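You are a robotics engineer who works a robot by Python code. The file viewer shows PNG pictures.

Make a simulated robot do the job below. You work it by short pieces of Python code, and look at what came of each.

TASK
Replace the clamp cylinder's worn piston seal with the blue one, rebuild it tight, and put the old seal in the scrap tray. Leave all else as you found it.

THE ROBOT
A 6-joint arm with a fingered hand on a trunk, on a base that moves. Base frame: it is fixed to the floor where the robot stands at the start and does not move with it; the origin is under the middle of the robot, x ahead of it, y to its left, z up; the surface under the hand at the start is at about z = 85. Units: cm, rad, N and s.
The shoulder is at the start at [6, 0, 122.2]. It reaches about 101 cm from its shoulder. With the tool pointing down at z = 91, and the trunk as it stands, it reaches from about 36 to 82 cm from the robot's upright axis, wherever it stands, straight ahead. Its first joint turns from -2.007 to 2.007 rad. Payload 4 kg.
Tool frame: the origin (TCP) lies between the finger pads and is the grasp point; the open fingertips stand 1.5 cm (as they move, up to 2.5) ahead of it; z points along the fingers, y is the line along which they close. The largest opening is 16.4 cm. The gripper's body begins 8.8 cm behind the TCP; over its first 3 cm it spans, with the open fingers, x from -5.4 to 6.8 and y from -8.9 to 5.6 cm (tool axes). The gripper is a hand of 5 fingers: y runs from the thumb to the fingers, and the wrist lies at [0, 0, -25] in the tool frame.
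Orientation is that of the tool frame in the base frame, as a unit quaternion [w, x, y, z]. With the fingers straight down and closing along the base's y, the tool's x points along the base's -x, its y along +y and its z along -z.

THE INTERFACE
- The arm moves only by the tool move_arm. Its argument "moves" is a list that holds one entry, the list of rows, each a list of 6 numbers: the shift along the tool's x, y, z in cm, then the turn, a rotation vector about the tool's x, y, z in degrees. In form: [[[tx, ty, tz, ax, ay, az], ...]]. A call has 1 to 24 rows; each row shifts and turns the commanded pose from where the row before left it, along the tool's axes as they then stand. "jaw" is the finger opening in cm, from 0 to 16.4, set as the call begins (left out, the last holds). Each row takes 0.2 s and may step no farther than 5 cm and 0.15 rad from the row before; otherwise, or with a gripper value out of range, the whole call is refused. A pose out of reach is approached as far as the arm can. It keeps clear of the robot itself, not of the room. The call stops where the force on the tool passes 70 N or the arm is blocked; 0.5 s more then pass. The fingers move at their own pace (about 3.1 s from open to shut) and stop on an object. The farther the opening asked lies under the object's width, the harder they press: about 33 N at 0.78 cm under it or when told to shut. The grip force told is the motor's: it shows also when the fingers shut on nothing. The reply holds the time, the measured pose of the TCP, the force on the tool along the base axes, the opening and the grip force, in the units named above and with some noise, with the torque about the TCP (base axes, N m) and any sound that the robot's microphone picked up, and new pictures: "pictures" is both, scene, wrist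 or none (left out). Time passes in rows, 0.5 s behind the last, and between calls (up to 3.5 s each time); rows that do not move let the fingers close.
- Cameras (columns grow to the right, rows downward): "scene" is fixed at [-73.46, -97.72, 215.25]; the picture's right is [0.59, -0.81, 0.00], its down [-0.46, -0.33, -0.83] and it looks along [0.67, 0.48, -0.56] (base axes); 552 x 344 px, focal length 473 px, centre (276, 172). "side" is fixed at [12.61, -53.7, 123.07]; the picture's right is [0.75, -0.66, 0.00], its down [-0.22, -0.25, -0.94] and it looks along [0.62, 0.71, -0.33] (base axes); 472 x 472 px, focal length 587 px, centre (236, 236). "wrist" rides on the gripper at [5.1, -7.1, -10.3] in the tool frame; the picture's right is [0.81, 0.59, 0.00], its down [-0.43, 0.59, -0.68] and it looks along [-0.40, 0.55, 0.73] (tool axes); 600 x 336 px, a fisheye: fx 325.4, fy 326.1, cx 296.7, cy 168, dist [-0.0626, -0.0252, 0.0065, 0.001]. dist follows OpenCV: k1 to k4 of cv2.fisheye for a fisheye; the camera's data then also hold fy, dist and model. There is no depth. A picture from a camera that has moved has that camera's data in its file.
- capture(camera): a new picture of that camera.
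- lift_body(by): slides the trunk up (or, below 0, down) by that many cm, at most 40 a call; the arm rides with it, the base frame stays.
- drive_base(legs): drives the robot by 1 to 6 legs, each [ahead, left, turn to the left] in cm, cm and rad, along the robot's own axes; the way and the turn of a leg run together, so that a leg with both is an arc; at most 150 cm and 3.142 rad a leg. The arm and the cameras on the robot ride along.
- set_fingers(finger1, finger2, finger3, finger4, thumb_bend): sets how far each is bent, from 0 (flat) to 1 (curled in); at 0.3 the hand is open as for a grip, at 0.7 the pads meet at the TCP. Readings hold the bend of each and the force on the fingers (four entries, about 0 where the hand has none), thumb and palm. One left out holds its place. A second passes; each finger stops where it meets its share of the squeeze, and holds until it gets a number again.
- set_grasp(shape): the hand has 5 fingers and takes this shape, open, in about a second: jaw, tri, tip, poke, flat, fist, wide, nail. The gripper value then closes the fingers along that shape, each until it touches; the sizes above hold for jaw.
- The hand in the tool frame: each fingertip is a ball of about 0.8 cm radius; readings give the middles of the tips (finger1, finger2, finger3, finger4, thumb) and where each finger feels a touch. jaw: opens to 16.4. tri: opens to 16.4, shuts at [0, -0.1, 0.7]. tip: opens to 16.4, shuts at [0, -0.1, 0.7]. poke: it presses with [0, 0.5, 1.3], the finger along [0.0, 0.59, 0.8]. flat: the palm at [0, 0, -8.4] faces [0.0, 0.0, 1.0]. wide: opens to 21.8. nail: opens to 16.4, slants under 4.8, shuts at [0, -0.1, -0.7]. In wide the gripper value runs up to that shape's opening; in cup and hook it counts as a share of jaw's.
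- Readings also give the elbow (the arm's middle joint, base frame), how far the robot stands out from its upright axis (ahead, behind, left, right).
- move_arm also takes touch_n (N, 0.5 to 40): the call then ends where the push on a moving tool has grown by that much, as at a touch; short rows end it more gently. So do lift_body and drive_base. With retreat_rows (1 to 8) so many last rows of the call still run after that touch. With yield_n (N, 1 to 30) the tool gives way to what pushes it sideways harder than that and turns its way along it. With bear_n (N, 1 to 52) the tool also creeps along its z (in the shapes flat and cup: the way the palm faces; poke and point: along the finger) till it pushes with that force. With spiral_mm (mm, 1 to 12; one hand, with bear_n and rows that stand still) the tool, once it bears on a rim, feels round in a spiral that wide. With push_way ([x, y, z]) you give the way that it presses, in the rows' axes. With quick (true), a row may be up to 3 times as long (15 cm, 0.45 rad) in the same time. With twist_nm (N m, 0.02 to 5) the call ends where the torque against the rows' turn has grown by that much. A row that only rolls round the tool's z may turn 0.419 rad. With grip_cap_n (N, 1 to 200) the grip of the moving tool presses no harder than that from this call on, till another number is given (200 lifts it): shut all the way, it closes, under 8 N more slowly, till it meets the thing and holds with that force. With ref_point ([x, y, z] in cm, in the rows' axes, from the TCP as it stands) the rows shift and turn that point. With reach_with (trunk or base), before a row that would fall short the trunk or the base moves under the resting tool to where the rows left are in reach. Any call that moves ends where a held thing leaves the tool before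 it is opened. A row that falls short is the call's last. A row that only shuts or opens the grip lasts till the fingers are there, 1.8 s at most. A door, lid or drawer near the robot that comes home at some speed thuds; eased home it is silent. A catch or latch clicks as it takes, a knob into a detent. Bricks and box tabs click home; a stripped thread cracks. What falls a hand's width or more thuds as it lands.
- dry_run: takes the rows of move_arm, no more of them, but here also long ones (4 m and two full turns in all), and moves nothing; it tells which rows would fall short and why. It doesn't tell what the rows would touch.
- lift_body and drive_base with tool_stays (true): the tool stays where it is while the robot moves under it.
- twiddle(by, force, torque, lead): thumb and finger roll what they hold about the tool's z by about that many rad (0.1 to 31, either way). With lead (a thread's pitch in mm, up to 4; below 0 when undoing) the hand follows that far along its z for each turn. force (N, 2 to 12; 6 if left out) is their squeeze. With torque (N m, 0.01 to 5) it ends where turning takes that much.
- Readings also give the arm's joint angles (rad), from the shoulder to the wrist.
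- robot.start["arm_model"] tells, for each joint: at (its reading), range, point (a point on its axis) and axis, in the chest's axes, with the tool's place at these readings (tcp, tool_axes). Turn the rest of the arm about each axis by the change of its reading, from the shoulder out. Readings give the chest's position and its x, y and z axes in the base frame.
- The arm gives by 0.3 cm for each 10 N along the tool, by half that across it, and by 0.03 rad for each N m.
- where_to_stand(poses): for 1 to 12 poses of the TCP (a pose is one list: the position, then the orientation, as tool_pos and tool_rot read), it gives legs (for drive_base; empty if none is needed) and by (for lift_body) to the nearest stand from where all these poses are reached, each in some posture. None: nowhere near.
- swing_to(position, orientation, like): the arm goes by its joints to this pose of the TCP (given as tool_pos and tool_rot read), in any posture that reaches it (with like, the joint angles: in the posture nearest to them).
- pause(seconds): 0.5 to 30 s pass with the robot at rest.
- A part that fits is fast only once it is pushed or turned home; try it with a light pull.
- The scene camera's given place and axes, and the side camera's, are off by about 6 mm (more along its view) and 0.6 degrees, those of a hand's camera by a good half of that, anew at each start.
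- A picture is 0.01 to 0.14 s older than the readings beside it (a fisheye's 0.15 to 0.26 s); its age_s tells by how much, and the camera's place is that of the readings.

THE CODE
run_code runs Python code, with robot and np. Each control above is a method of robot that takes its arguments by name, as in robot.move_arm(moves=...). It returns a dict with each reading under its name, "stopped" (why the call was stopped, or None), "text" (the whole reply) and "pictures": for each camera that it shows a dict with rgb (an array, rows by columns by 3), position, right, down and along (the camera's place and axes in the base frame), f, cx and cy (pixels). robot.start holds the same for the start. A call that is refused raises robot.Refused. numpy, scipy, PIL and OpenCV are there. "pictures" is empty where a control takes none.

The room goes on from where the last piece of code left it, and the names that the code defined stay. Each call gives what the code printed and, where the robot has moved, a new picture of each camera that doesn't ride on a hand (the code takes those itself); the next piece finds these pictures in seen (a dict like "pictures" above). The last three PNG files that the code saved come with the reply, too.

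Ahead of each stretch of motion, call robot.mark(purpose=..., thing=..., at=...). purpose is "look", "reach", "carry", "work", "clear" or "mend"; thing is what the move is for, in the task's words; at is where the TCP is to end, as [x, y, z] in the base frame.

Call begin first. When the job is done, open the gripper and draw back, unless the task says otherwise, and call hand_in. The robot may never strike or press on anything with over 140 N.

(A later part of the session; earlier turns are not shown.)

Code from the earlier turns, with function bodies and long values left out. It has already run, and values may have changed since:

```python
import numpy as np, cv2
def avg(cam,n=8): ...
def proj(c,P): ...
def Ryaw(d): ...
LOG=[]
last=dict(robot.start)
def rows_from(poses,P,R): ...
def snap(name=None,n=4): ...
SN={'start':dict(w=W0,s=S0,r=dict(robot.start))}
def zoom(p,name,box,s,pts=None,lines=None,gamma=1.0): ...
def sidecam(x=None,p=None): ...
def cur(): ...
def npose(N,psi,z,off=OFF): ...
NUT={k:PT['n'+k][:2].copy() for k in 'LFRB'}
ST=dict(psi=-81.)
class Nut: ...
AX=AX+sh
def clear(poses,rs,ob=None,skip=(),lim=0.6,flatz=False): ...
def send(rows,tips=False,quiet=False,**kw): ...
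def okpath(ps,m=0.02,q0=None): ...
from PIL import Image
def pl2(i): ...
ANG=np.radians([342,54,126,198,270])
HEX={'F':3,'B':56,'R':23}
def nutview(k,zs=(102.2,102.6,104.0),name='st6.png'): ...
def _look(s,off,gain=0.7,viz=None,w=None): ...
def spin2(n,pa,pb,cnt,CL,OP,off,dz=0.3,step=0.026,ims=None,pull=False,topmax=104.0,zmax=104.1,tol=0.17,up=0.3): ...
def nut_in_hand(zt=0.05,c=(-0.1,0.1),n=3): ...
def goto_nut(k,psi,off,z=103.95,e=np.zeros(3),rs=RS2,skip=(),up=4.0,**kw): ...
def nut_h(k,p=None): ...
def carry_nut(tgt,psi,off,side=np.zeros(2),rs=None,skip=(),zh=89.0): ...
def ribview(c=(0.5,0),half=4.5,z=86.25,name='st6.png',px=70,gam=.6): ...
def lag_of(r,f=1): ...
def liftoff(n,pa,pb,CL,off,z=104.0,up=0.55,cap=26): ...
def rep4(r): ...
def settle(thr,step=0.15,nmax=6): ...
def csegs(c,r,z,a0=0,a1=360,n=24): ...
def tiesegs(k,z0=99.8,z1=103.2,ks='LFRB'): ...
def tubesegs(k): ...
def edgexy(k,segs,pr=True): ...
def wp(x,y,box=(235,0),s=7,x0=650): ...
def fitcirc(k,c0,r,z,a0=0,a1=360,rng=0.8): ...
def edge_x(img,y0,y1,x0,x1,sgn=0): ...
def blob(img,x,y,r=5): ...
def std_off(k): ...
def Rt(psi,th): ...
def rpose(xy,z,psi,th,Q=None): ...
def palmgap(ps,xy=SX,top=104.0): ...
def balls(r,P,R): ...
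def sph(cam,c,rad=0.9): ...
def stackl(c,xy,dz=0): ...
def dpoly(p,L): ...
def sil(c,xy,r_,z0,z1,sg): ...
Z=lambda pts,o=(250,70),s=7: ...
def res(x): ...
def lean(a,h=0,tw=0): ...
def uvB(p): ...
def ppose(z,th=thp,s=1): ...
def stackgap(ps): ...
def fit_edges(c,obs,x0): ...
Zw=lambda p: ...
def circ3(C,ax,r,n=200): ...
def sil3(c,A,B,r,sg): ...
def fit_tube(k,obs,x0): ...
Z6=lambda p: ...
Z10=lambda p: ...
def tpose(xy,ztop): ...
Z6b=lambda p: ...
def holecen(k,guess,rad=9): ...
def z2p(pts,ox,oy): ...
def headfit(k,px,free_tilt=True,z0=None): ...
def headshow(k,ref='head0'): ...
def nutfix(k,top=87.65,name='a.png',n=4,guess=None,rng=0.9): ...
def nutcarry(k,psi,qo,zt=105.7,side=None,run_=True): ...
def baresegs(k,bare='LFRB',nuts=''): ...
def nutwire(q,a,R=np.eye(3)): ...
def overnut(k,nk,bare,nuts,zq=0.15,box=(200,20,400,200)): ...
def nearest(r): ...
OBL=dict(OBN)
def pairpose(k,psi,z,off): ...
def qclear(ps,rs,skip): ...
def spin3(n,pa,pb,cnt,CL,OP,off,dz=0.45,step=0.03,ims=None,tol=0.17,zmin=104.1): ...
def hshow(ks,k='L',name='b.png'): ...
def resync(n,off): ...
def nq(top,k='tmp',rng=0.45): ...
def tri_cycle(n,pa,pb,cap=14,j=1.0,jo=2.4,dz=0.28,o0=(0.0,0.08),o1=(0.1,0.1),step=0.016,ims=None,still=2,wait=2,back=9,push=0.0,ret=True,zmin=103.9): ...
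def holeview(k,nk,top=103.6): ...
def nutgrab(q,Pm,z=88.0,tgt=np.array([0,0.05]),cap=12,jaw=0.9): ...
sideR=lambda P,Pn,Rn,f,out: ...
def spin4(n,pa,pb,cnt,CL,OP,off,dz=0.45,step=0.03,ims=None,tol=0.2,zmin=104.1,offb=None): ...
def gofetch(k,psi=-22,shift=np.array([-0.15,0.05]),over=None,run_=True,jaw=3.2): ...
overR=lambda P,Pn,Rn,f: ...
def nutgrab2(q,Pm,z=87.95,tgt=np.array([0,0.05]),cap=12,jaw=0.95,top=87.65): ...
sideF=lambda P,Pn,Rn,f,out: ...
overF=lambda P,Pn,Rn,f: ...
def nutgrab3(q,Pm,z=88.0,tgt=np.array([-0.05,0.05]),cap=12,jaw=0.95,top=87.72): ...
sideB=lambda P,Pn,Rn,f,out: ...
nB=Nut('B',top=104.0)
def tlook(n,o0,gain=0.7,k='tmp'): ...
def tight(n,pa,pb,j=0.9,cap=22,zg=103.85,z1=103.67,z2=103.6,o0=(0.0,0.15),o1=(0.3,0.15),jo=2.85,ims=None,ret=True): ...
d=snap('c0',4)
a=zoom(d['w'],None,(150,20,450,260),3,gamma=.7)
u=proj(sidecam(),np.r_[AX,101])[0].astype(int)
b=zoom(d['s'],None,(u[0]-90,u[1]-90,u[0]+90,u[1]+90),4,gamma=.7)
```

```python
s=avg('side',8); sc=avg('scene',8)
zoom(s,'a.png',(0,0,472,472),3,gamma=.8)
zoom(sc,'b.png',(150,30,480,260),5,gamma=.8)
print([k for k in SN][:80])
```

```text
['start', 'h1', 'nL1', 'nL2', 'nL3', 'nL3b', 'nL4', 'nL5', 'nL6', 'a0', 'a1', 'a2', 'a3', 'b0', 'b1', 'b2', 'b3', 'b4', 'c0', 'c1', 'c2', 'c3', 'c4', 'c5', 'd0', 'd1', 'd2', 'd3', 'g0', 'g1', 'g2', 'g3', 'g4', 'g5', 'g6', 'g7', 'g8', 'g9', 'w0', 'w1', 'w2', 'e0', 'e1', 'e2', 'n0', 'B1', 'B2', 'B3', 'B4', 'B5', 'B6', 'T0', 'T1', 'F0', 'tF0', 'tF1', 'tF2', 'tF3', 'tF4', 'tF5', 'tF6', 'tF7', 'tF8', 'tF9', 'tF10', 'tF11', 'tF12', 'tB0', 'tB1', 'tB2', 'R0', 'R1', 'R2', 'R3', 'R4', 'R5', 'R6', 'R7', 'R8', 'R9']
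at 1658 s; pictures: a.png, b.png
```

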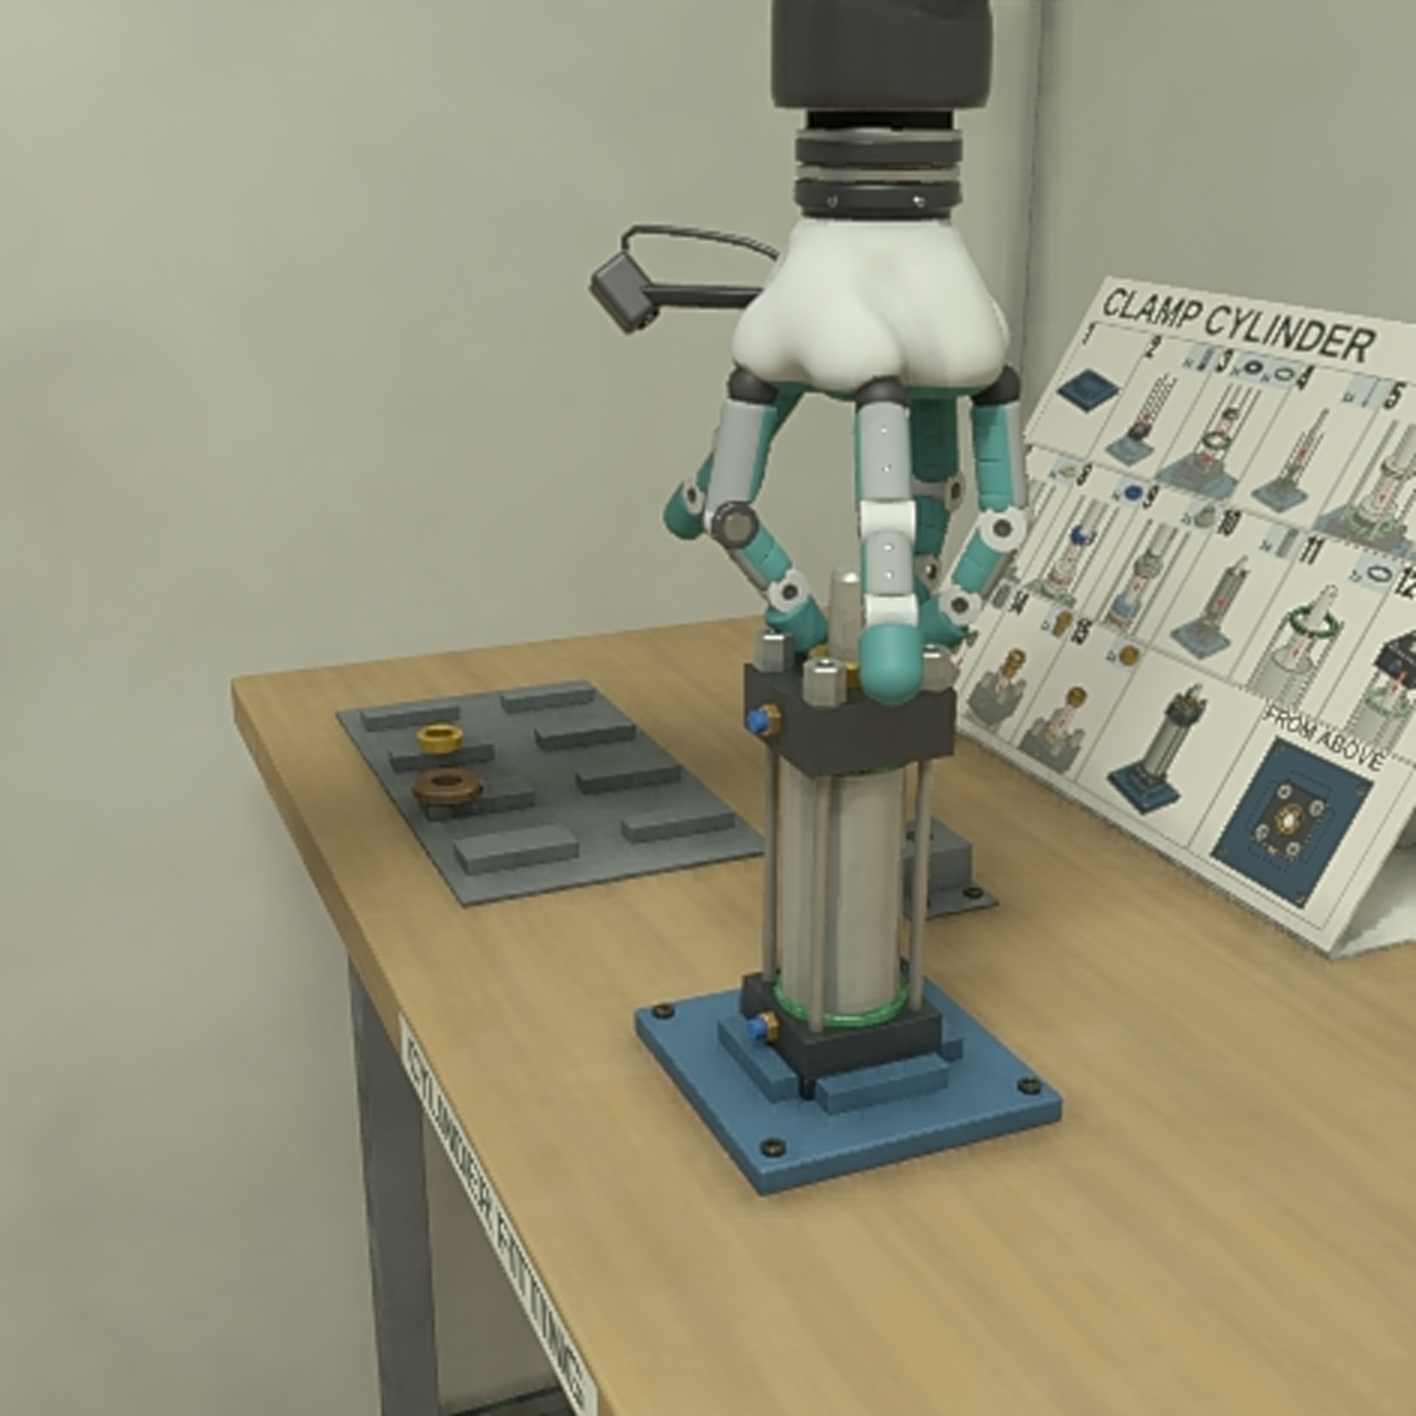

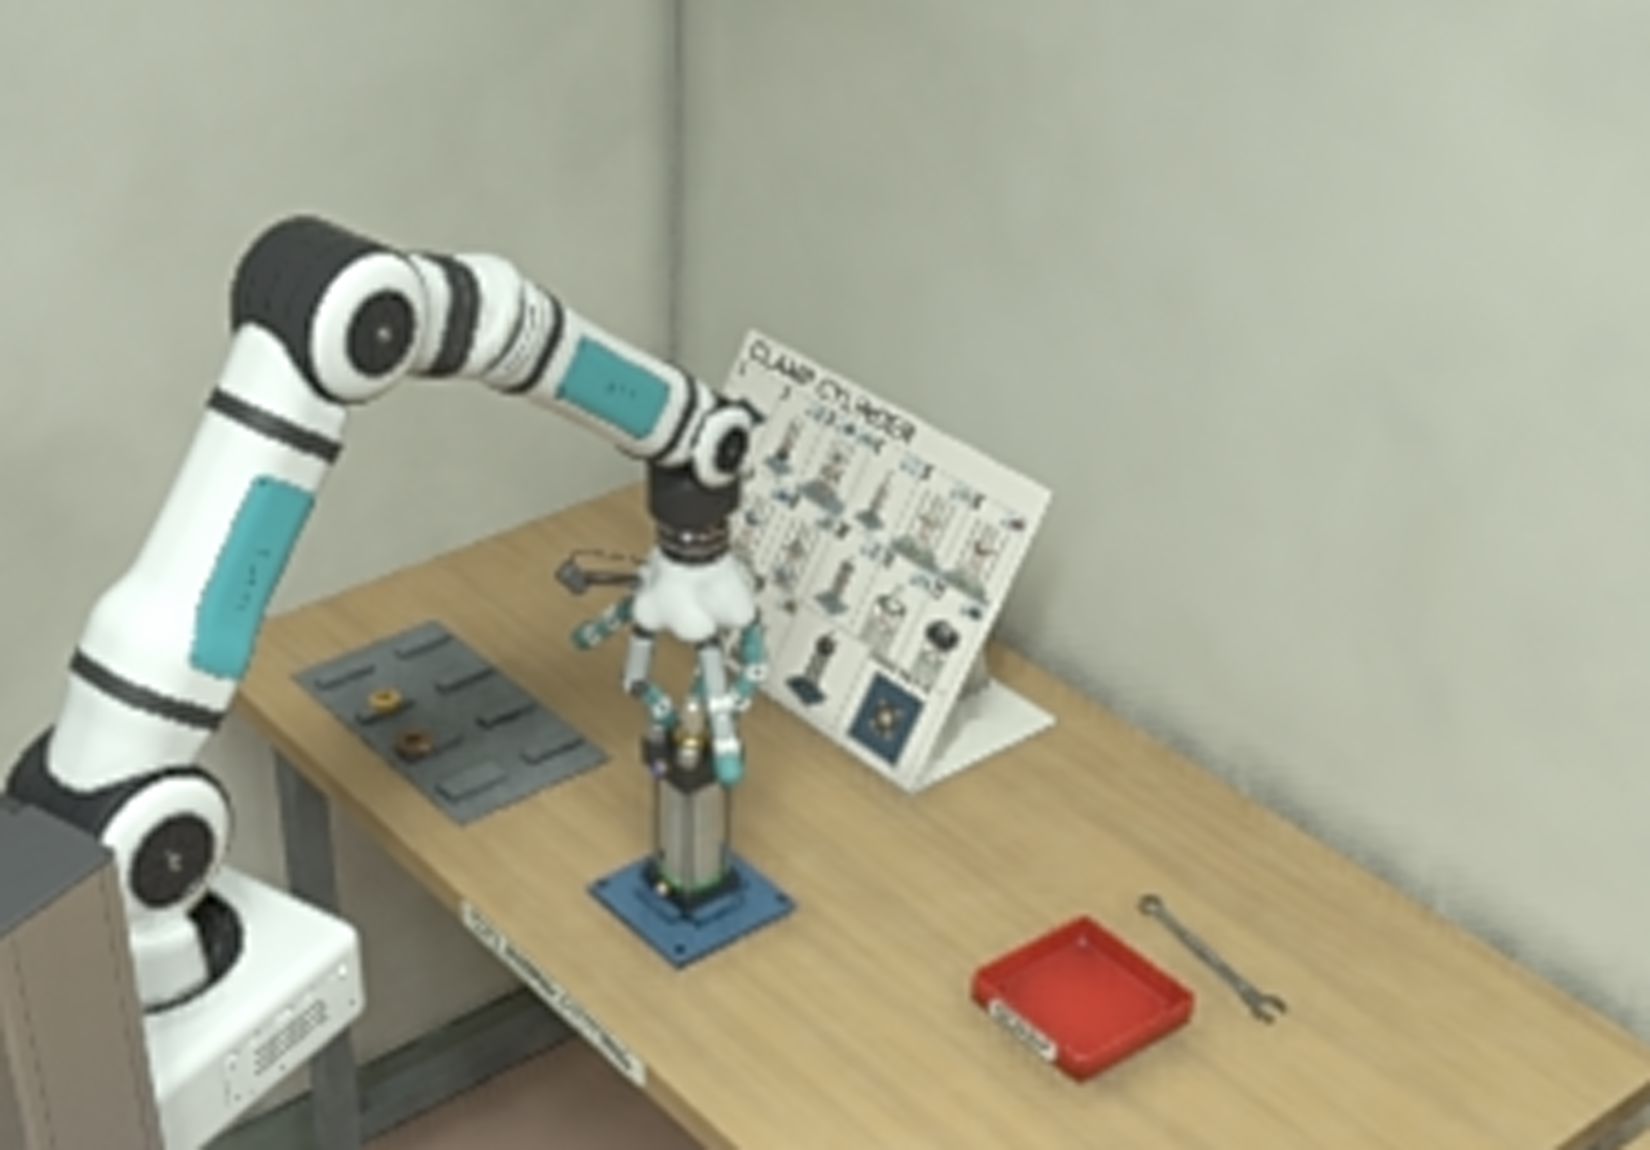

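```python
robot.mark(purpose='work',thing='back tie-rod nut, tightening',at=[60.9,-8.45,103.7])
o0=(0.03,0.15)
P0,R0=cur(); ps=[npose(nB.at(-114),-114,103.85-nB.zb,np.r_[o0,0])]*2
r=send(rows_from(ps,P0,R0),quiet=True)
q,h,w=tlook(nB,o0); print(q,h,nB.d,nB.zb,r['force'],r['finger forces'])
zoom(w,'a.png',(230,80,360,200),6,gamma=.7)
for l in LOG[-26:]:
    rr=l if isinstance(l,dict) else l[-1]
    try: print(rr['time_s'],rr['grip_width'],rr['moment'][2],rr['force'],[rr['fingertips'][i] for i in (1,2,4)],[rr['finger forces'][i] for i in (1,2,4)])
    except Exception as e: print(type(l),e); break
```

```text
[-0.04  0.23] 36.94056701660156 {-114: array([ 0.1 , -0.09])} 0.026510590933410027 [0.0, 0.3, 1.0] [0.1, 0.1, 0.1, 0.0, 0.3, 0.0]
1621.8 9.89 0.01 [-0.4, -0.7, 0.4] [[1.2, 1.63, 0.64], [-6.72, 9.26, -0.86], [0.06, -1.61, 0.63]] [0.0, 0.0, 0.2]
1623.1 9.95 0.01 [2.7, 0.6, -0.2] [[0.9, 1.18, 0.82], [-6.72, 9.26, -0.86], [0.02, -1.17, 0.54]] [4.1, 0.1, 2.0]
1624.7 10.05 0.0 [1.8, 1.9, 1.9] [[1.07, 1.41, 0.88], [-6.72, 9.26, -0.86], [-0.02, -0.96, 0.78]] [5.8, 0.0, 7.5]
1625.6 9.86 -0.03 [0.3, -0.3, -0.4] [[1.31, 1.84, 0.73], [-6.72, 9.26, -0.86], [0.05, -1.72, 0.63]] [0.2, 0.0, 0.1]
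1627.3 9.87 0.02 [-0.4, 0.5, 0.4] [[1.24, 1.83, 0.69], [-6.72, 9.26, -0.86], [0.0, -1.6, 0.67]] [0.0, 0.0, 0.0]
1628.5 9.96 -0.01 [-0.8, 1.8, -0.2] [[0.89, 1.41, 0.82], [-6.72, 9.26, -0.86], [0.02, -1.03, 0.62]] [6.3, 0.1, 6.4]
1629.9 9.99 0.01 [1.8, -2.5, 0.0] [[1.0, 1.06, 0.71], [-6.72, 9.26, -0.86], [0.01, -1.19, 0.78]] [3.7, 0.1, 1.1]
1630.8 9.85 -0.01 [-0.4, -0.3, -0.2] [[1.3, 1.54, 0.71], [-6.72, 9.26, -0.86], [-0.04, -1.68, 0.69]] [0.1, 0.0, 0.0]
1632.4 9.86 -0.01 [-0.8, 0.2, -0.2] [[1.19, 1.58, 0.68], [-6.72, 9.26, -0.86], [0.01, -1.65, 0.67]] [0.0, 0.0, 0.1]
1633.5 10.02 -0.02 [0.2, 1.0, 1.9] [[0.89, 1.38, 0.83], [-6.72, 9.26, -0.86], [0.06, -1.0, 0.8]] [6.4, 0.1, 6.7]
1635.3 10.01 0.05 [1.6, -2.3, 0.9] [[0.89, 1.01, 0.62], [-6.72, 9.26, -0.86], [0.01, -1.12, 0.71]] [3.2, 0.1, 1.8]
1636.7 9.89 0.0 [0.5, -0.5, 0.2] [[1.33, 1.64, 0.74], [-6.72, 9.26, -0.86], [-0.05, -1.68, 0.54]] [0.1, 0.1, 0.0]
1638.1 9.89 0.02 [-0.2, -0.5, -0.8] [[1.24, 1.64, 0.79], [-6.72, 9.26, -0.86], [0.06, -1.57, 0.59]] [0.0, 0.1, 0.0]
1639.3 10.0 0.03 [0.4, 0.9, 0.5] [[0.97, 1.28, 0.79], [-6.72, 9.26, -0.86], [0.01, -0.99, 0.7]] [6.0, 0.0, 6.1]
1640.8 10.03 0.0 [1.3, -1.6, 1.4] [[0.89, 0.86, 0.61], [-6.72, 9.26, -0.86], [0.06, -0.9, 0.83]] [4.0, 0.1, 2.4]
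1641.8 9.87 -0.02 [-0.9, 0.7, -0.5] [[1.36, 1.59, 0.58], [-6.72, 9.26, -0.86], [0.04, -1.57, 0.64]] [0.1, 0.1, 0.0]
1643.3 9.87 0.02 [-0.1, -0.3, 0.2] [[1.17, 1.58, 0.6], [-6.72, 9.26, -0.86], [0.04, -1.57, 0.64]] [0.0, 0.1, 0.0]
1644.4 10.03 -0.01 [-0.1, 1.5, 0.4] [[0.84, 1.28, 0.68], [-6.72, 9.26, -0.86], [0.05, -0.95, 0.72]] [6.3, 0.0, 6.2]
1645.9 9.98 0.04 [0.2, -2.4, 0.7] [[0.79, 0.69, 0.5], [-6.72, 9.26, -0.86], [0.02, -1.25, 0.84]] [2.7, 0.1, 0.0]
1647.1 9.86 0.03 [0.0, 1.0, 0.3] [[1.27, 1.75, 0.59], [-6.72, 9.26, -0.86], [-0.02, -1.53, 0.66]] [0.0, 0.0, 0.0]
1649.7 2.97 0.01 [0.5, -0.8, 1.3] [[1.31, 1.81, 0.53], [-1.38, 1.8, 0.72], [0.01, -2.18, 0.64]] [0.0, 0.0, 0.1]
1652.2 1.56 0.14 [2.3, -1.1, 0.2] [[0.88, 0.66, 0.45], [-0.35, 1.48, 0.35], [0.05, -1.05, 0.41]] [10.3, 14.0, 17.2]
1654.1 2.87 -0.05 [-0.3, 0.4, -0.8] [[1.31, 1.75, 0.56], [-1.34, 1.68, 0.51], [0.03, -2.16, 0.65]] [0.0, 0.0, 0.0]
1656.1 1.58 0.0 [0.5, -0.1, 0.2] [[0.15, 0.6, 0.11], [-0.68, 0.26, 0.15], [0.05, -0.23, -0.24]] [0.1, 0.0, 0.0]
1658.3 2.8 0.01 [-0.6, -0.7, 1.0] [[1.29, 1.82, 0.66], [-1.27, 1.84, 0.74], [0.11, -2.2, 0.7]] [0.0, 0.1, 0.3]
1658.7 2.8 0.0 [0.0, 0.3, 1.0] [[1.29, 1.82, 0.66], [-1.27, 1.84, 0.74], [0.11, -2.2, 0.7]] [0.1, 0.1, 0.3]
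at 1659 s; pictures: scene, side, a.png
```

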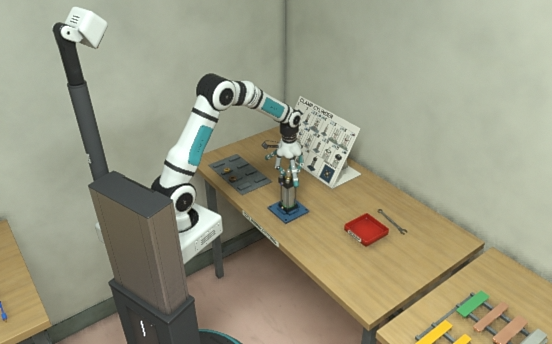

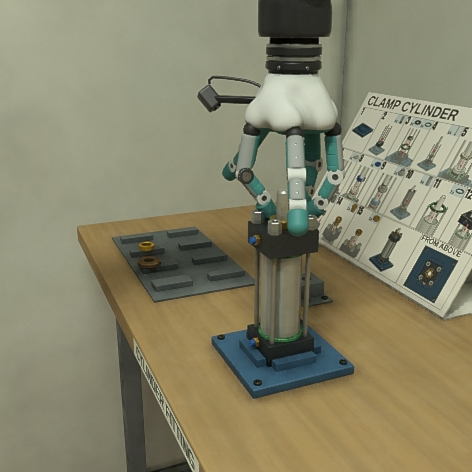

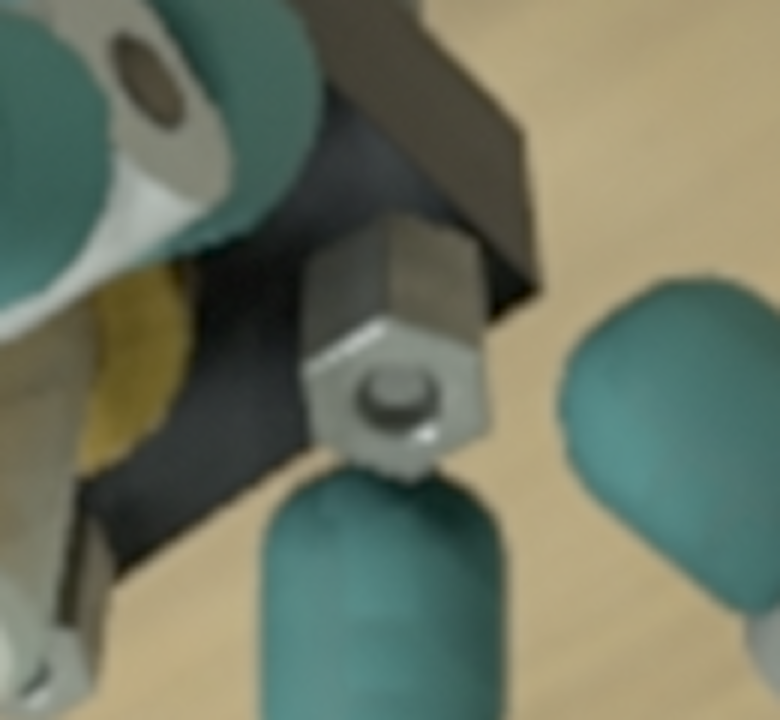

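```python
ims=[]
g=tight(nB,-114,-184,o0=(0.08,0.17),o1=(0.33,0.15),ims=ims); print(g)
Image.fromarray(np.hstack(ims)).save('a.png')
```

```text
B 3 t 1660.8 w 1.23 F [3.0, -1.4, 3.6] Mz 0.08 ff [6.9, 12.5, 10.3] lag 0.09 0.05 rho 0.80 1.17 1.00 hex 9 gain 28 q [0.08 0.17] open [0.1, 0.1, 0.1]    
28.309539794921875
at 1663 s; pictures: scene, side, a.png
```

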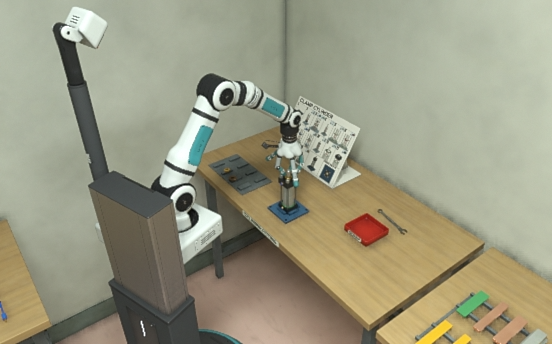

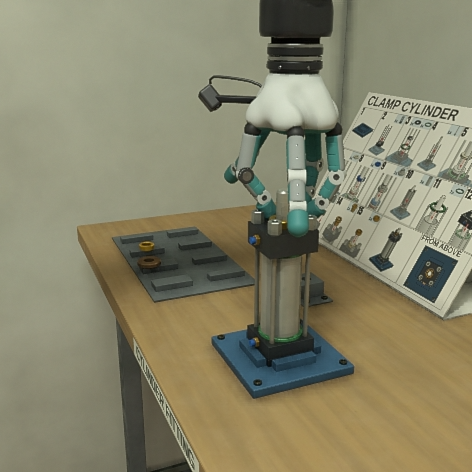

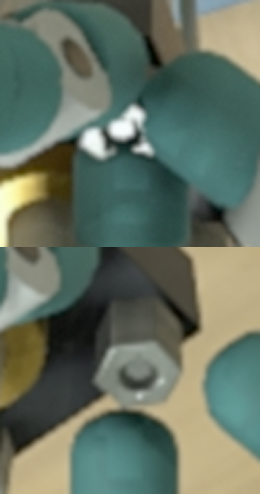

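```python
ims=[]
for i in range(2):
    g=tight(nB,-114,-184,o0=(0.08,0.17),o1=(0.33,0.15),ims=ims)
    if g=='stop' or g is None or g<6: break
Image.fromarray(np.hstack(ims)).save('a.png')
```

```text
B 4 t 1665.2 w 1.61 F [2.7, 0.4, 0.0] Mz 0.28 ff [16.5, 17.4, 18.2] lag -0.94 -0.48 rho 1.04 1.02 0.70 hex 8 gain 1 q [0.13 0.12] open [0.0, 0.1, 0.0]
at 1667 s; pictures: scene, side, a.png
```

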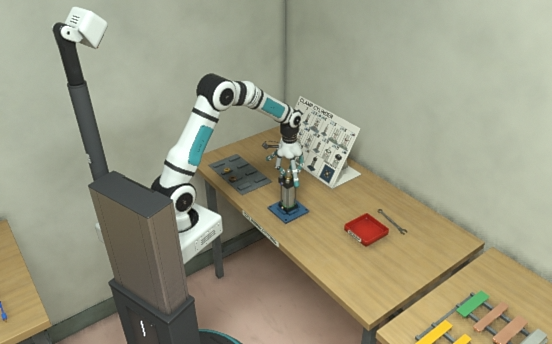

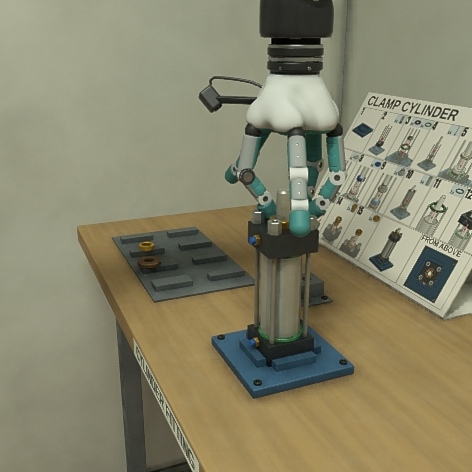

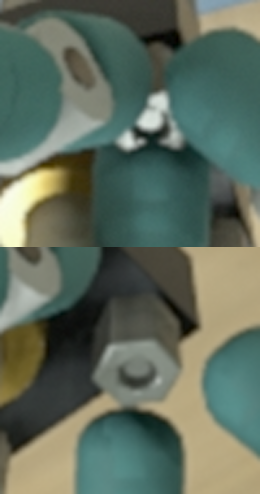

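```python
RS3=[11.8,2.22,2.22,11.8,2.2]
def over(k,psi,z=104.4,off=np.array([0.08,0.17,0]),zt=108.6,d=np.zeros(2),P=None,R=None,p0=None):
    if P is None: P,R=cur(); p0=ST['psi']
    Pn,Rn=npose(np.array(NUT[k])+d,psi,z,off); N=int(np.ceil(abs(psi-p0)/ANG))
    out=[]
    # rise, arc over, sink
    out.append((P+[0,0,0.8],Ryaw(p0))); out.append((P+[0,0,2.4],Ryaw(p0)))
    w=np.ones(N+2); w[0]=w[-1]=.35; w[1]=w[-2]=.75; s=np.cumsum(w)/w.sum()
    for i,t in enumerate(s):
        p=P+(Pn-P)*t; p[2]=zt+0.6*np.sin(np.pi*t)-(0.7 if i==0 else 0)-(0.7 if i==len(s)-1 else 0)
        out.append((p,Ryaw(p0+(psi-p0)*t)))
    out+= [(Pn+[0,0,1.9],Rn),(Pn+[0,0,0.6],Rn),(Pn,Rn),(Pn,Rn)]
    return out
ANG=16
ps=over('F',66)
print(len(ps)); clear(ps,RS3,ob=OBL,lim=0.5); print(okpath(ps))
print(np.array(rows_from(ps,*cur())).round(1))
```

```text
20
{'gland': (0.12, 'T.3', 19), 'tL': (0.47, 'T.2', 0), 'tR': (0.27, 'T.2', 19), 'nL': (-0.03, 'T.2', 0), 'nR': (-0.25, 'T.2', 18)}
joint margin [1.73 0.67 0.7  2.86 0.41 0.06] max step 0.26 end [ 0.22  0.42  1.87 -0.    0.86 -2.94]
True
[[  0.    0.   -0.8   0.    0.    0. ]
 [  0.    0.   -1.6   0.    0.    0. ]
 [ -0.1  -0.1  -1.7   0.    0.   -5.2]
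 [ -0.3  -0.2  -0.8   0.    0.  -11.1]
 [ -0.3  -0.4  -0.1   0.    0.  -14.8]
 [ -0.2  -0.4  -0.1   0.    0.  -14.8]
 [ -0.   -0.5  -0.1   0.    0.  -14.8]
 [  0.1  -0.5  -0.1   0.    0.  -14.8]
 [  0.2  -0.4  -0.    0.    0.  -14.8]
 [  0.3  -0.4   0.    0.    0.  -14.8]
 [  0.4  -0.3   0.1   0.    0.  -14.8]
 [  0.4  -0.2   0.1   0.    0.  -14.8]
 [  0.5  -0.1   0.1   0.    0.  -14.8]
 [  0.5   0.1   0.1   0.    0.  -14.8]
 [  0.3   0.1   0.1   0.    0.  -11.1]
 [  0.1   0.1   0.8   0.    0.   -5.2]
 [  0.    0.    1.6   0.    0.    0. ]
 [  0.    0.    1.3   0.    0.    0. ]
 [  0.    0.    0.6   0.    0.    0. ]
 [  0.    0.    0.    0.    0.    0. ]]
at 1667 s; pictures: none, as the robot has not moved
```

```python
robot.mark(purpose='reach',thing='front tie-rod nut',at=[55.5,-11.2,104.1])
ps=over('F',66,z=104.15,off=np.array([0.08,-0.05,0])); clear(ps,RS3,ob=OBL,lim=0.5)
r=send(rows_from(ps,*cur()),quick=True,jaw=2.85); ST['psi']=66.0
nF=Nut('F'); nF.zb=0.03; nF.at(66)
q,h,w=tlook(nF,(0.08,-0.05),gain=0.8); nF.h=h; print(q,h,nF.d,nF.zb,r['force'],r['finger forces'],r['stopped'])
zoom(w,'a.png',(230,80,360,200),6,gamma=.7)
```

```text
{'gland': (-0.04, 'T.3', 19), 'head': (0.26, 'T.3', 18), 'tL': (0.47, 'T.2', 0), 'tR': (0.27, 'T.2', 18), 'nL': (-0.03, 'T.2', 0), 'nR': (-0.2, 'T.2', 18)}
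t 1671.5 P [ 55.25 -10.91 104.07] rv [ 0.12  0.24 66.17] F [-1.0, -0.7, -0.5] M [0.0, 0.0, 0.02] w 2.97 g 0.0 ff [0.1, 0.0, 0.1, 0.0, 0.0, 0.0] STOP: None
[ 0.25 -0.45] 45.66740417480469 {66: array([ 0.24, -0.26])} 0.012186481540464228 [-1.0, -0.7, -0.5] [0.1, 0.0, 0.1, 0.0, 0.0, 0.0] None
at 1672 s; pictures: scene, side, a.png
```

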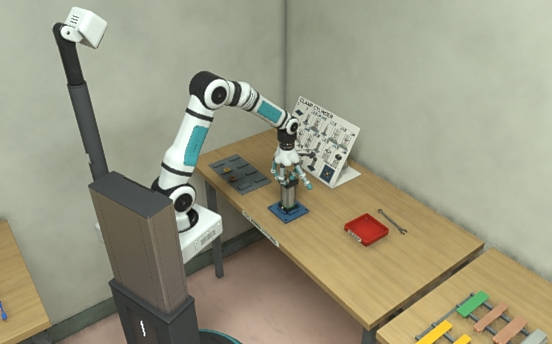

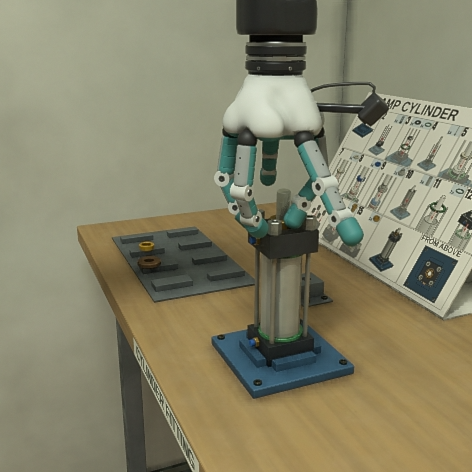

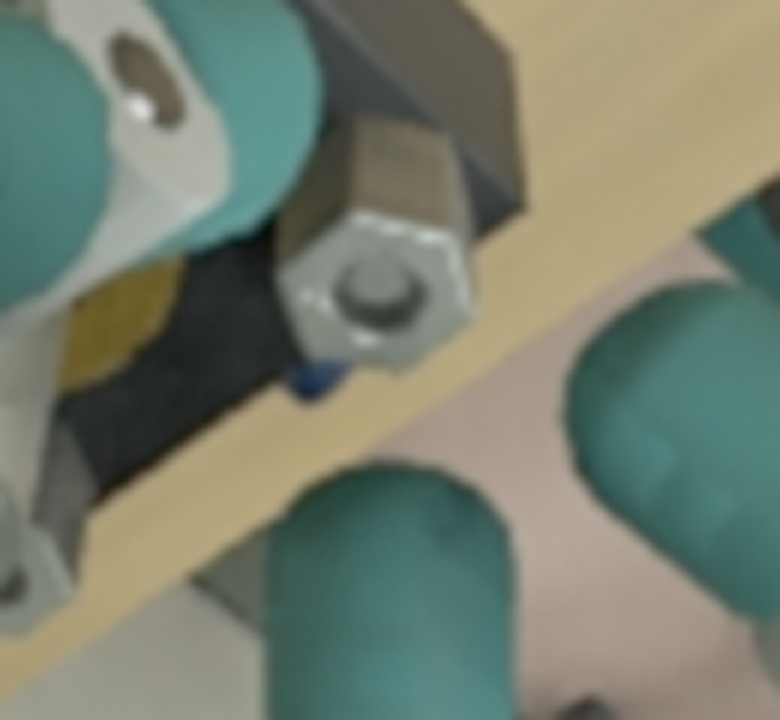

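```python
robot.mark(purpose='work',thing='front tie-rod nut, tightening',at=[55.6,-11.4,103.7])
def centre(n,psi,o0=(0.08,0.17),z=103.85,gain=0.7):
    P0,R0=cur(); Pn,Rn=npose(n.at(psi),psi,z-n.zb,np.r_[o0,0]); ps=[(P0+(Pn-P0)*.6,Rn),(Pn,Rn),(Pn,Rn)]
    r=send(rows_from(ps,P0,R0),quiet=True); q,h,w=tlook(n,o0,gain); n.h=h
    print('centre',None if q is None else q.round(2),h,n.d,round(n.zb,2),r['force'],r['finger forces'],r['stopped']); return q,w
q,w=centre(nF,66); ims=[]
if q is not None and np.linalg.norm(q-[0.08,0.17])<0.14:
    g=tight(nF,66,-4,o0=(0.08,0.17),o1=(0.33,0.15),ims=ims); Image.fromarray(np.hstack(ims)).save('a.png')
else: zoom(w,'a.png',(230,80,360,200),6,gamma=.7)
```

```text
centre [0.11 0.1 ] 45.53594970703125 {66: array([ 0.28, -0.3 ])} 0.04 [0.2, 0.4, 0.2] [0.1, 0.0, 0.0, 0.1, 0.4, 0.0] None
F 1 t 1675.0 w 1.73 F [-3.4, -0.2, 2.0] Mz 0.09 ff [10.0, 13.5, 15.2] lag -0.45 -0.49 rho 1.11 1.18 0.99 hex 31 gain 14 q [0.08 0.1 ] open [0.0, 0.0, 0.0]
at 1677 s; pictures: scene, side, a.png
```

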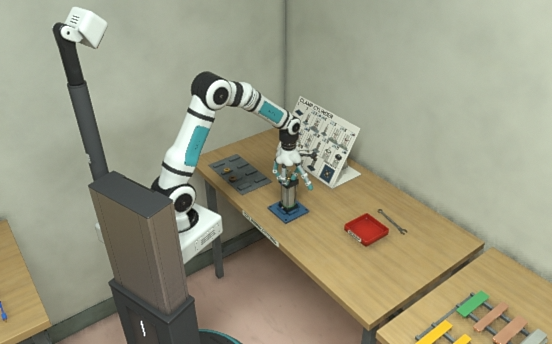

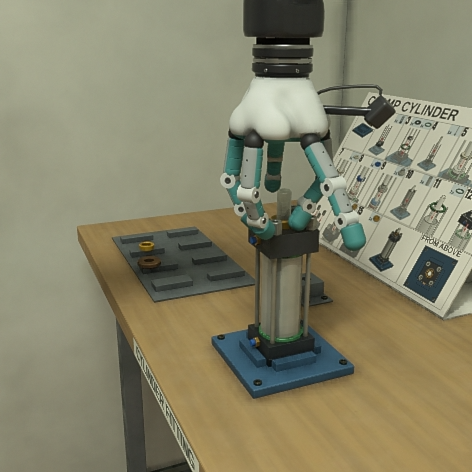

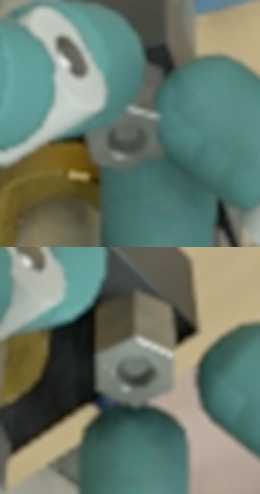

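```python
ims=[]
for i in range(2):
    g=tight(nF,66,-4,o0=(0.08,0.17),o1=(0.33,0.15),ims=ims)
    if g=='stop' or g is None or g<6: break
Image.fromarray(np.hstack(ims)).save('a.png')
```

```text
F 2 t 1679.5 w 1.18 F [-2.8, 0.4, 3.3] Mz 0.14 ff [5.6, 12.5, 7.9] lag -0.57 -0.50 rho 1.10 1.02 0.71 hex 21 gain 10 q [0.03 0.15] open [0.0, 0.1, 0.2]    
F 3 t 1684.1 w 1.58 F [-2.7, 0.8, 2.1] Mz 0.25 ff [14.6, 16.1, 16.8] lag -0.61 -0.51 rho 1.20 0.97 0.74 hex 3 gain 19 q [0.06 0.17] open [0.0, 0.0, 1.9]
at 1687 s; pictures: scene, side, a.png
```

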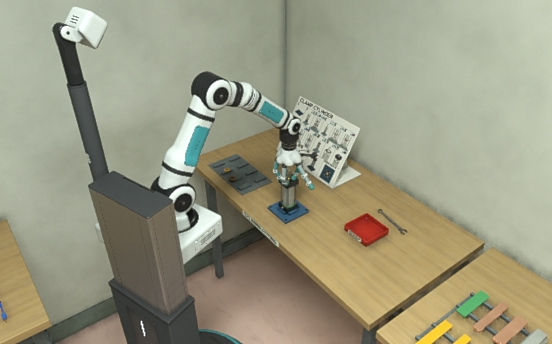

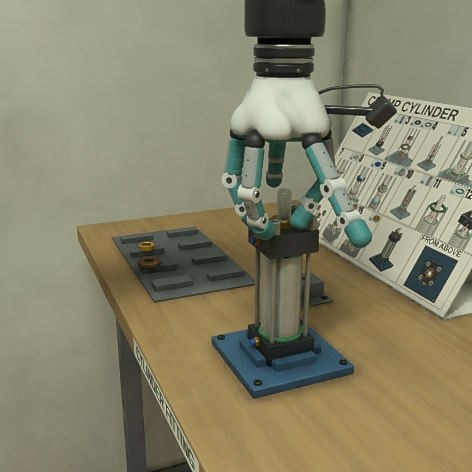

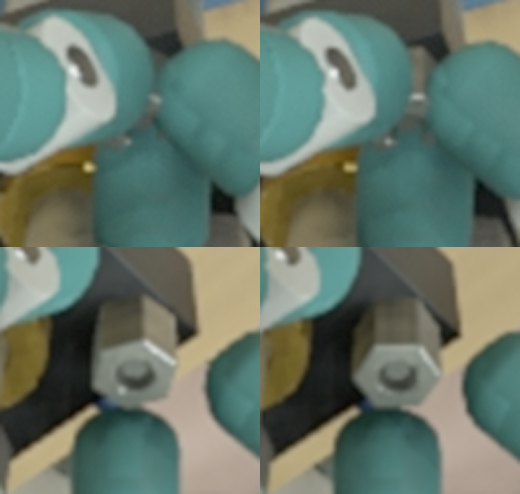

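```python
d=snap('tF_a',5)
a=zoom(d['w'],None,(150,20,450,260),3,gamma=.7)
u=proj(sidecam(),np.r_[AX,103])[0].astype(int)
b=zoom(d['s'],None,(u[0]-45,u[1]-45,u[0]+45,u[1]+45),8,gamma=.7)
Image.fromarray(np.hstack([a,b])).save('a.png'); print(last['touch'],last['force'])
```

```text
[None, None, None, None, [-0.11, -3.29, 0.33]] [-1.1, 1.4, 0.4]
at 1687 s; pictures: a.png
```

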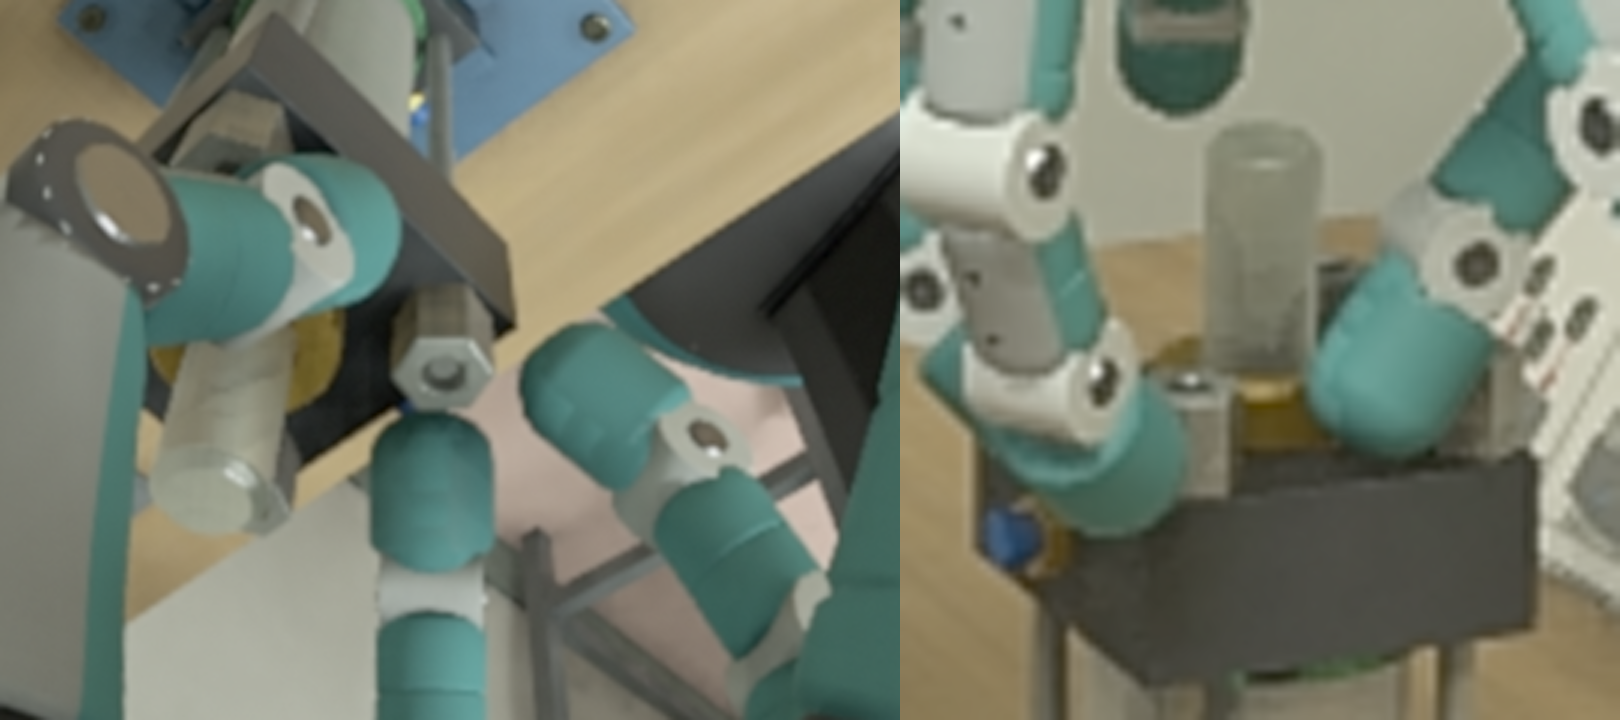

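```python
robot.mark(purpose='reach',thing='left tie-rod nut',at=[56.85,-7.15,104.1])
ANG=15
ps=over('L',-22,z=104.15,off=np.array([0.08,0.0,0]),d=np.array([0.05,-0.05])); m=clear(ps,RS3,ob=OBL,lim=0.5); assert okpath(ps)
r=send(rows_from(ps,*cur()),quick=True,jaw=2.85); ST['psi']=-22.0
nL=Nut('L'); nL.zb=0.03; nL.d={-22:np.array([0.05,-0.05])}
q,h,w=tlook(nL,(0.08,0.0),gain=0.8); nL.h=h; print(q,h,nL.d,nL.zb,r['force'],r['finger forces'],r['stopped'])
zoom(w,'a.png',(230,80,360,200),6,gamma=.7)
```

```text
{'rod': (0.45, 'T.3', 10), 'gland': (-0.19, 'T.3', 13), 'head': (0.26, 'T.3', 12), 'tF': (0.18, 'T.2', 13), 'tR': (0.13, 'T.2', 0), 'nF': (-0.27, 'T.2', 12), 'nR': (-0.38, 'T.3', 0)}
joint margin [1.73 0.67 0.71 2.86 0.45 0.06] max step 0.26 end [ 0.14  0.43  1.85 -0.    0.86 -1.32]
t 1689.9 P [ 57.05  -7.06 104.19] rv [ -0.12   0.   -21.56] F [-0.6, 0.1, -0.1] M [-0.02, 0.01, -0.01] w 2.87 g 0.1 ff [0.1, 0.0, 0.0, 0.0, 0.0, 0.1] STOP: None
[ 0.   -0.22] 45.82213592529297 {-22: array([ 0.04, -0.24])} 0.030154978446278617 [-0.6, 0.1, -0.1] [0.1, 0.0, 0.0, 0.0, 0.0, 0.1] None
at 1690 s; pictures: scene, side, a.png
```

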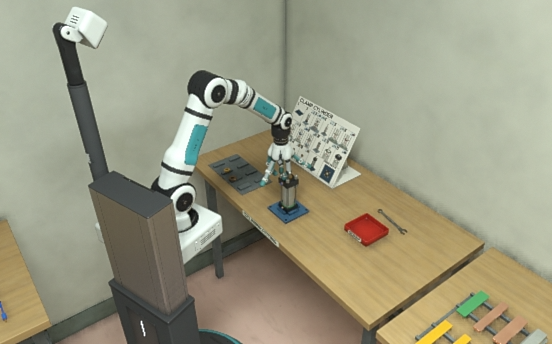

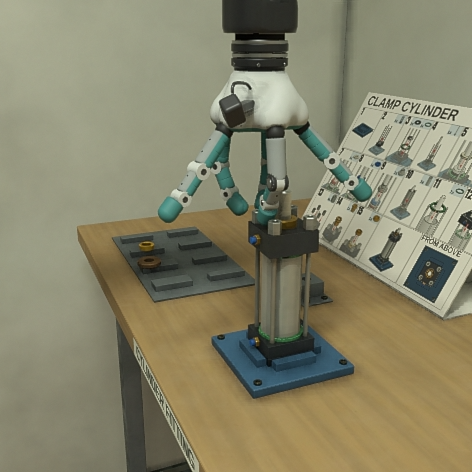

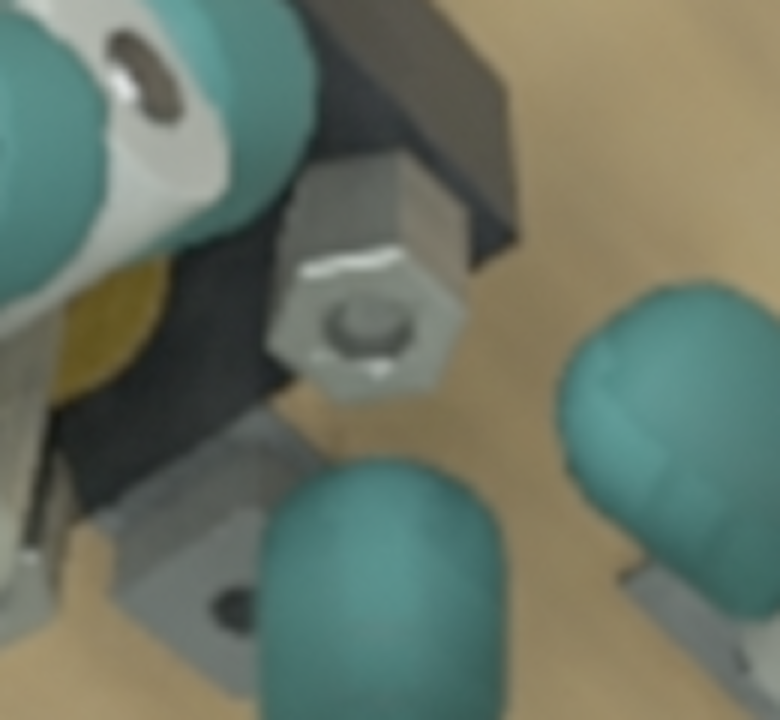

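```python
robot.mark(purpose='work',thing='left tie-rod nut, tightening',at=[56.85,-7.35,103.7])
def lastMz():
    for l in LOG[::-1][:3]:
        rr=l if isinstance(l,dict) else l[-1]
        if rr['grip_width']<2.3: return rr['moment'][2]
    return 0
q,w=centre(nL,-22); ims=[]
if q is not None and np.linalg.norm(q-[0.08,0.17])<0.14:
    for i in range(3):
        g=tight(nL,-22,-92,o0=(0.08,0.17),o1=(0.33,0.15),ims=ims)
        if g=='stop' or g is None or g<6 or lastMz()>0.22: break
    Image.fromarray(np.hstack(ims)).save('a.png')
else: zoom(w,'a.png',(230,80,360,200),6,gamma=.7)
```

```text
centre [0.13 0.07] 43.62469482421875 {-22: array([-0.02, -0.29])} 0.09 [-0.5, 0.4, -0.9] [0.0, 0.0, 0.0, 0.0, 0.3, 0.1] None
L 1 t 1693.4 w 1.75 F [1.1, 2.6, 1.0] Mz 0.37 ff [19.5, 22.7, 20.7] lag -1.05 -0.66 rho 1.27 1.14 0.80 hex 40 gain 3 q [0.05 0.2 ] open [0.0, 0.1, 0.2]
at 1695 s; pictures: scene, side, a.png
```

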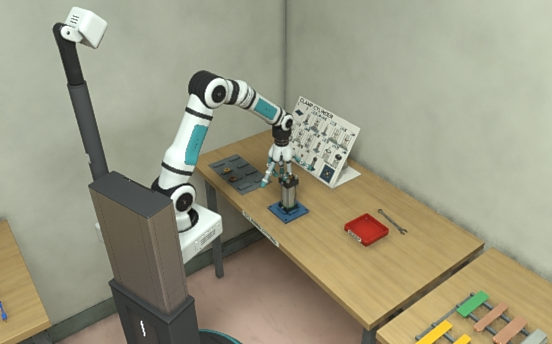

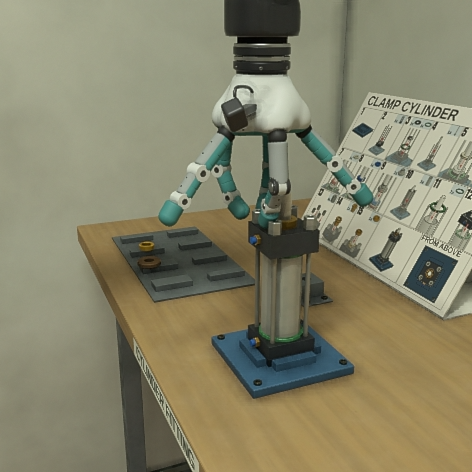

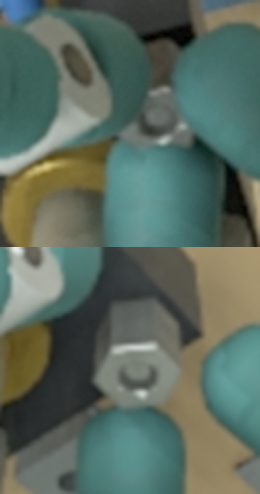

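```python
robot.mark(purpose='reach',thing='right tie-rod nut',at=[59.6,-12.55,104.1])
ANG=16
ps=over('R',-202,z=104.15,off=np.array([0.08,0.05,0]),d=np.array([0.05,-0.05])); m=clear(ps,RS3,ob=OBL,lim=0.5); assert okpath(ps)
r=send(rows_from(ps,*cur()),quick=True,jaw=2.85); ST['psi']=-202.0
nR=Nut('R'); nR.zb=0.03; nR.d={-202:np.array([0.05,-0.05])}
q,h,w=tlook(nR,(0.08,0.05),gain=0.8); nR.h=h; print(q,h,nR.d,nR.zb,r['force'],r['finger forces'],r['stopped'])
zoom(w,'a.png',(230,80,360,200),6,gamma=.7)
```

```text
{'gland': (-0.04, 'T.3', 19), 'head': (0.26, 'T.3', 18), 'tF': (0.1, 'T.2', 0), 'tB': (0.2, 'T.2', 18), 'nL': (0.36, '2.3', 0), 'nF': (-0.33, 'T.2', 0), 'nB': (-0.25, 'T.2', 18)}
joint margin [1.73 0.68 0.71 2.86 0.42 1.27] max step 0.25 end [ 0.23  0.52  1.72 -0.    0.91  1.73]
t 1699.3 P [ 59.48 -12.29 104.07] rv [  0.32  -0.16 158.44] F [-0.2, -0.2, 0.3] M [-0.01, 0.03, -0.01] w 2.86 g 0.0 ff [0.0, 0.0, 0.1, 0.1, 0.1, 0.0] STOP: None
[ 0.48 -0.22] 38.86619567871094 {-202: array([0.43, 0.03])} 0.016174929489971415 [-0.2, -0.2, 0.3] [0.0, 0.0, 0.1, 0.1, 0.1, 0.0] None
at 1699 s; pictures: scene, side, a.png
```

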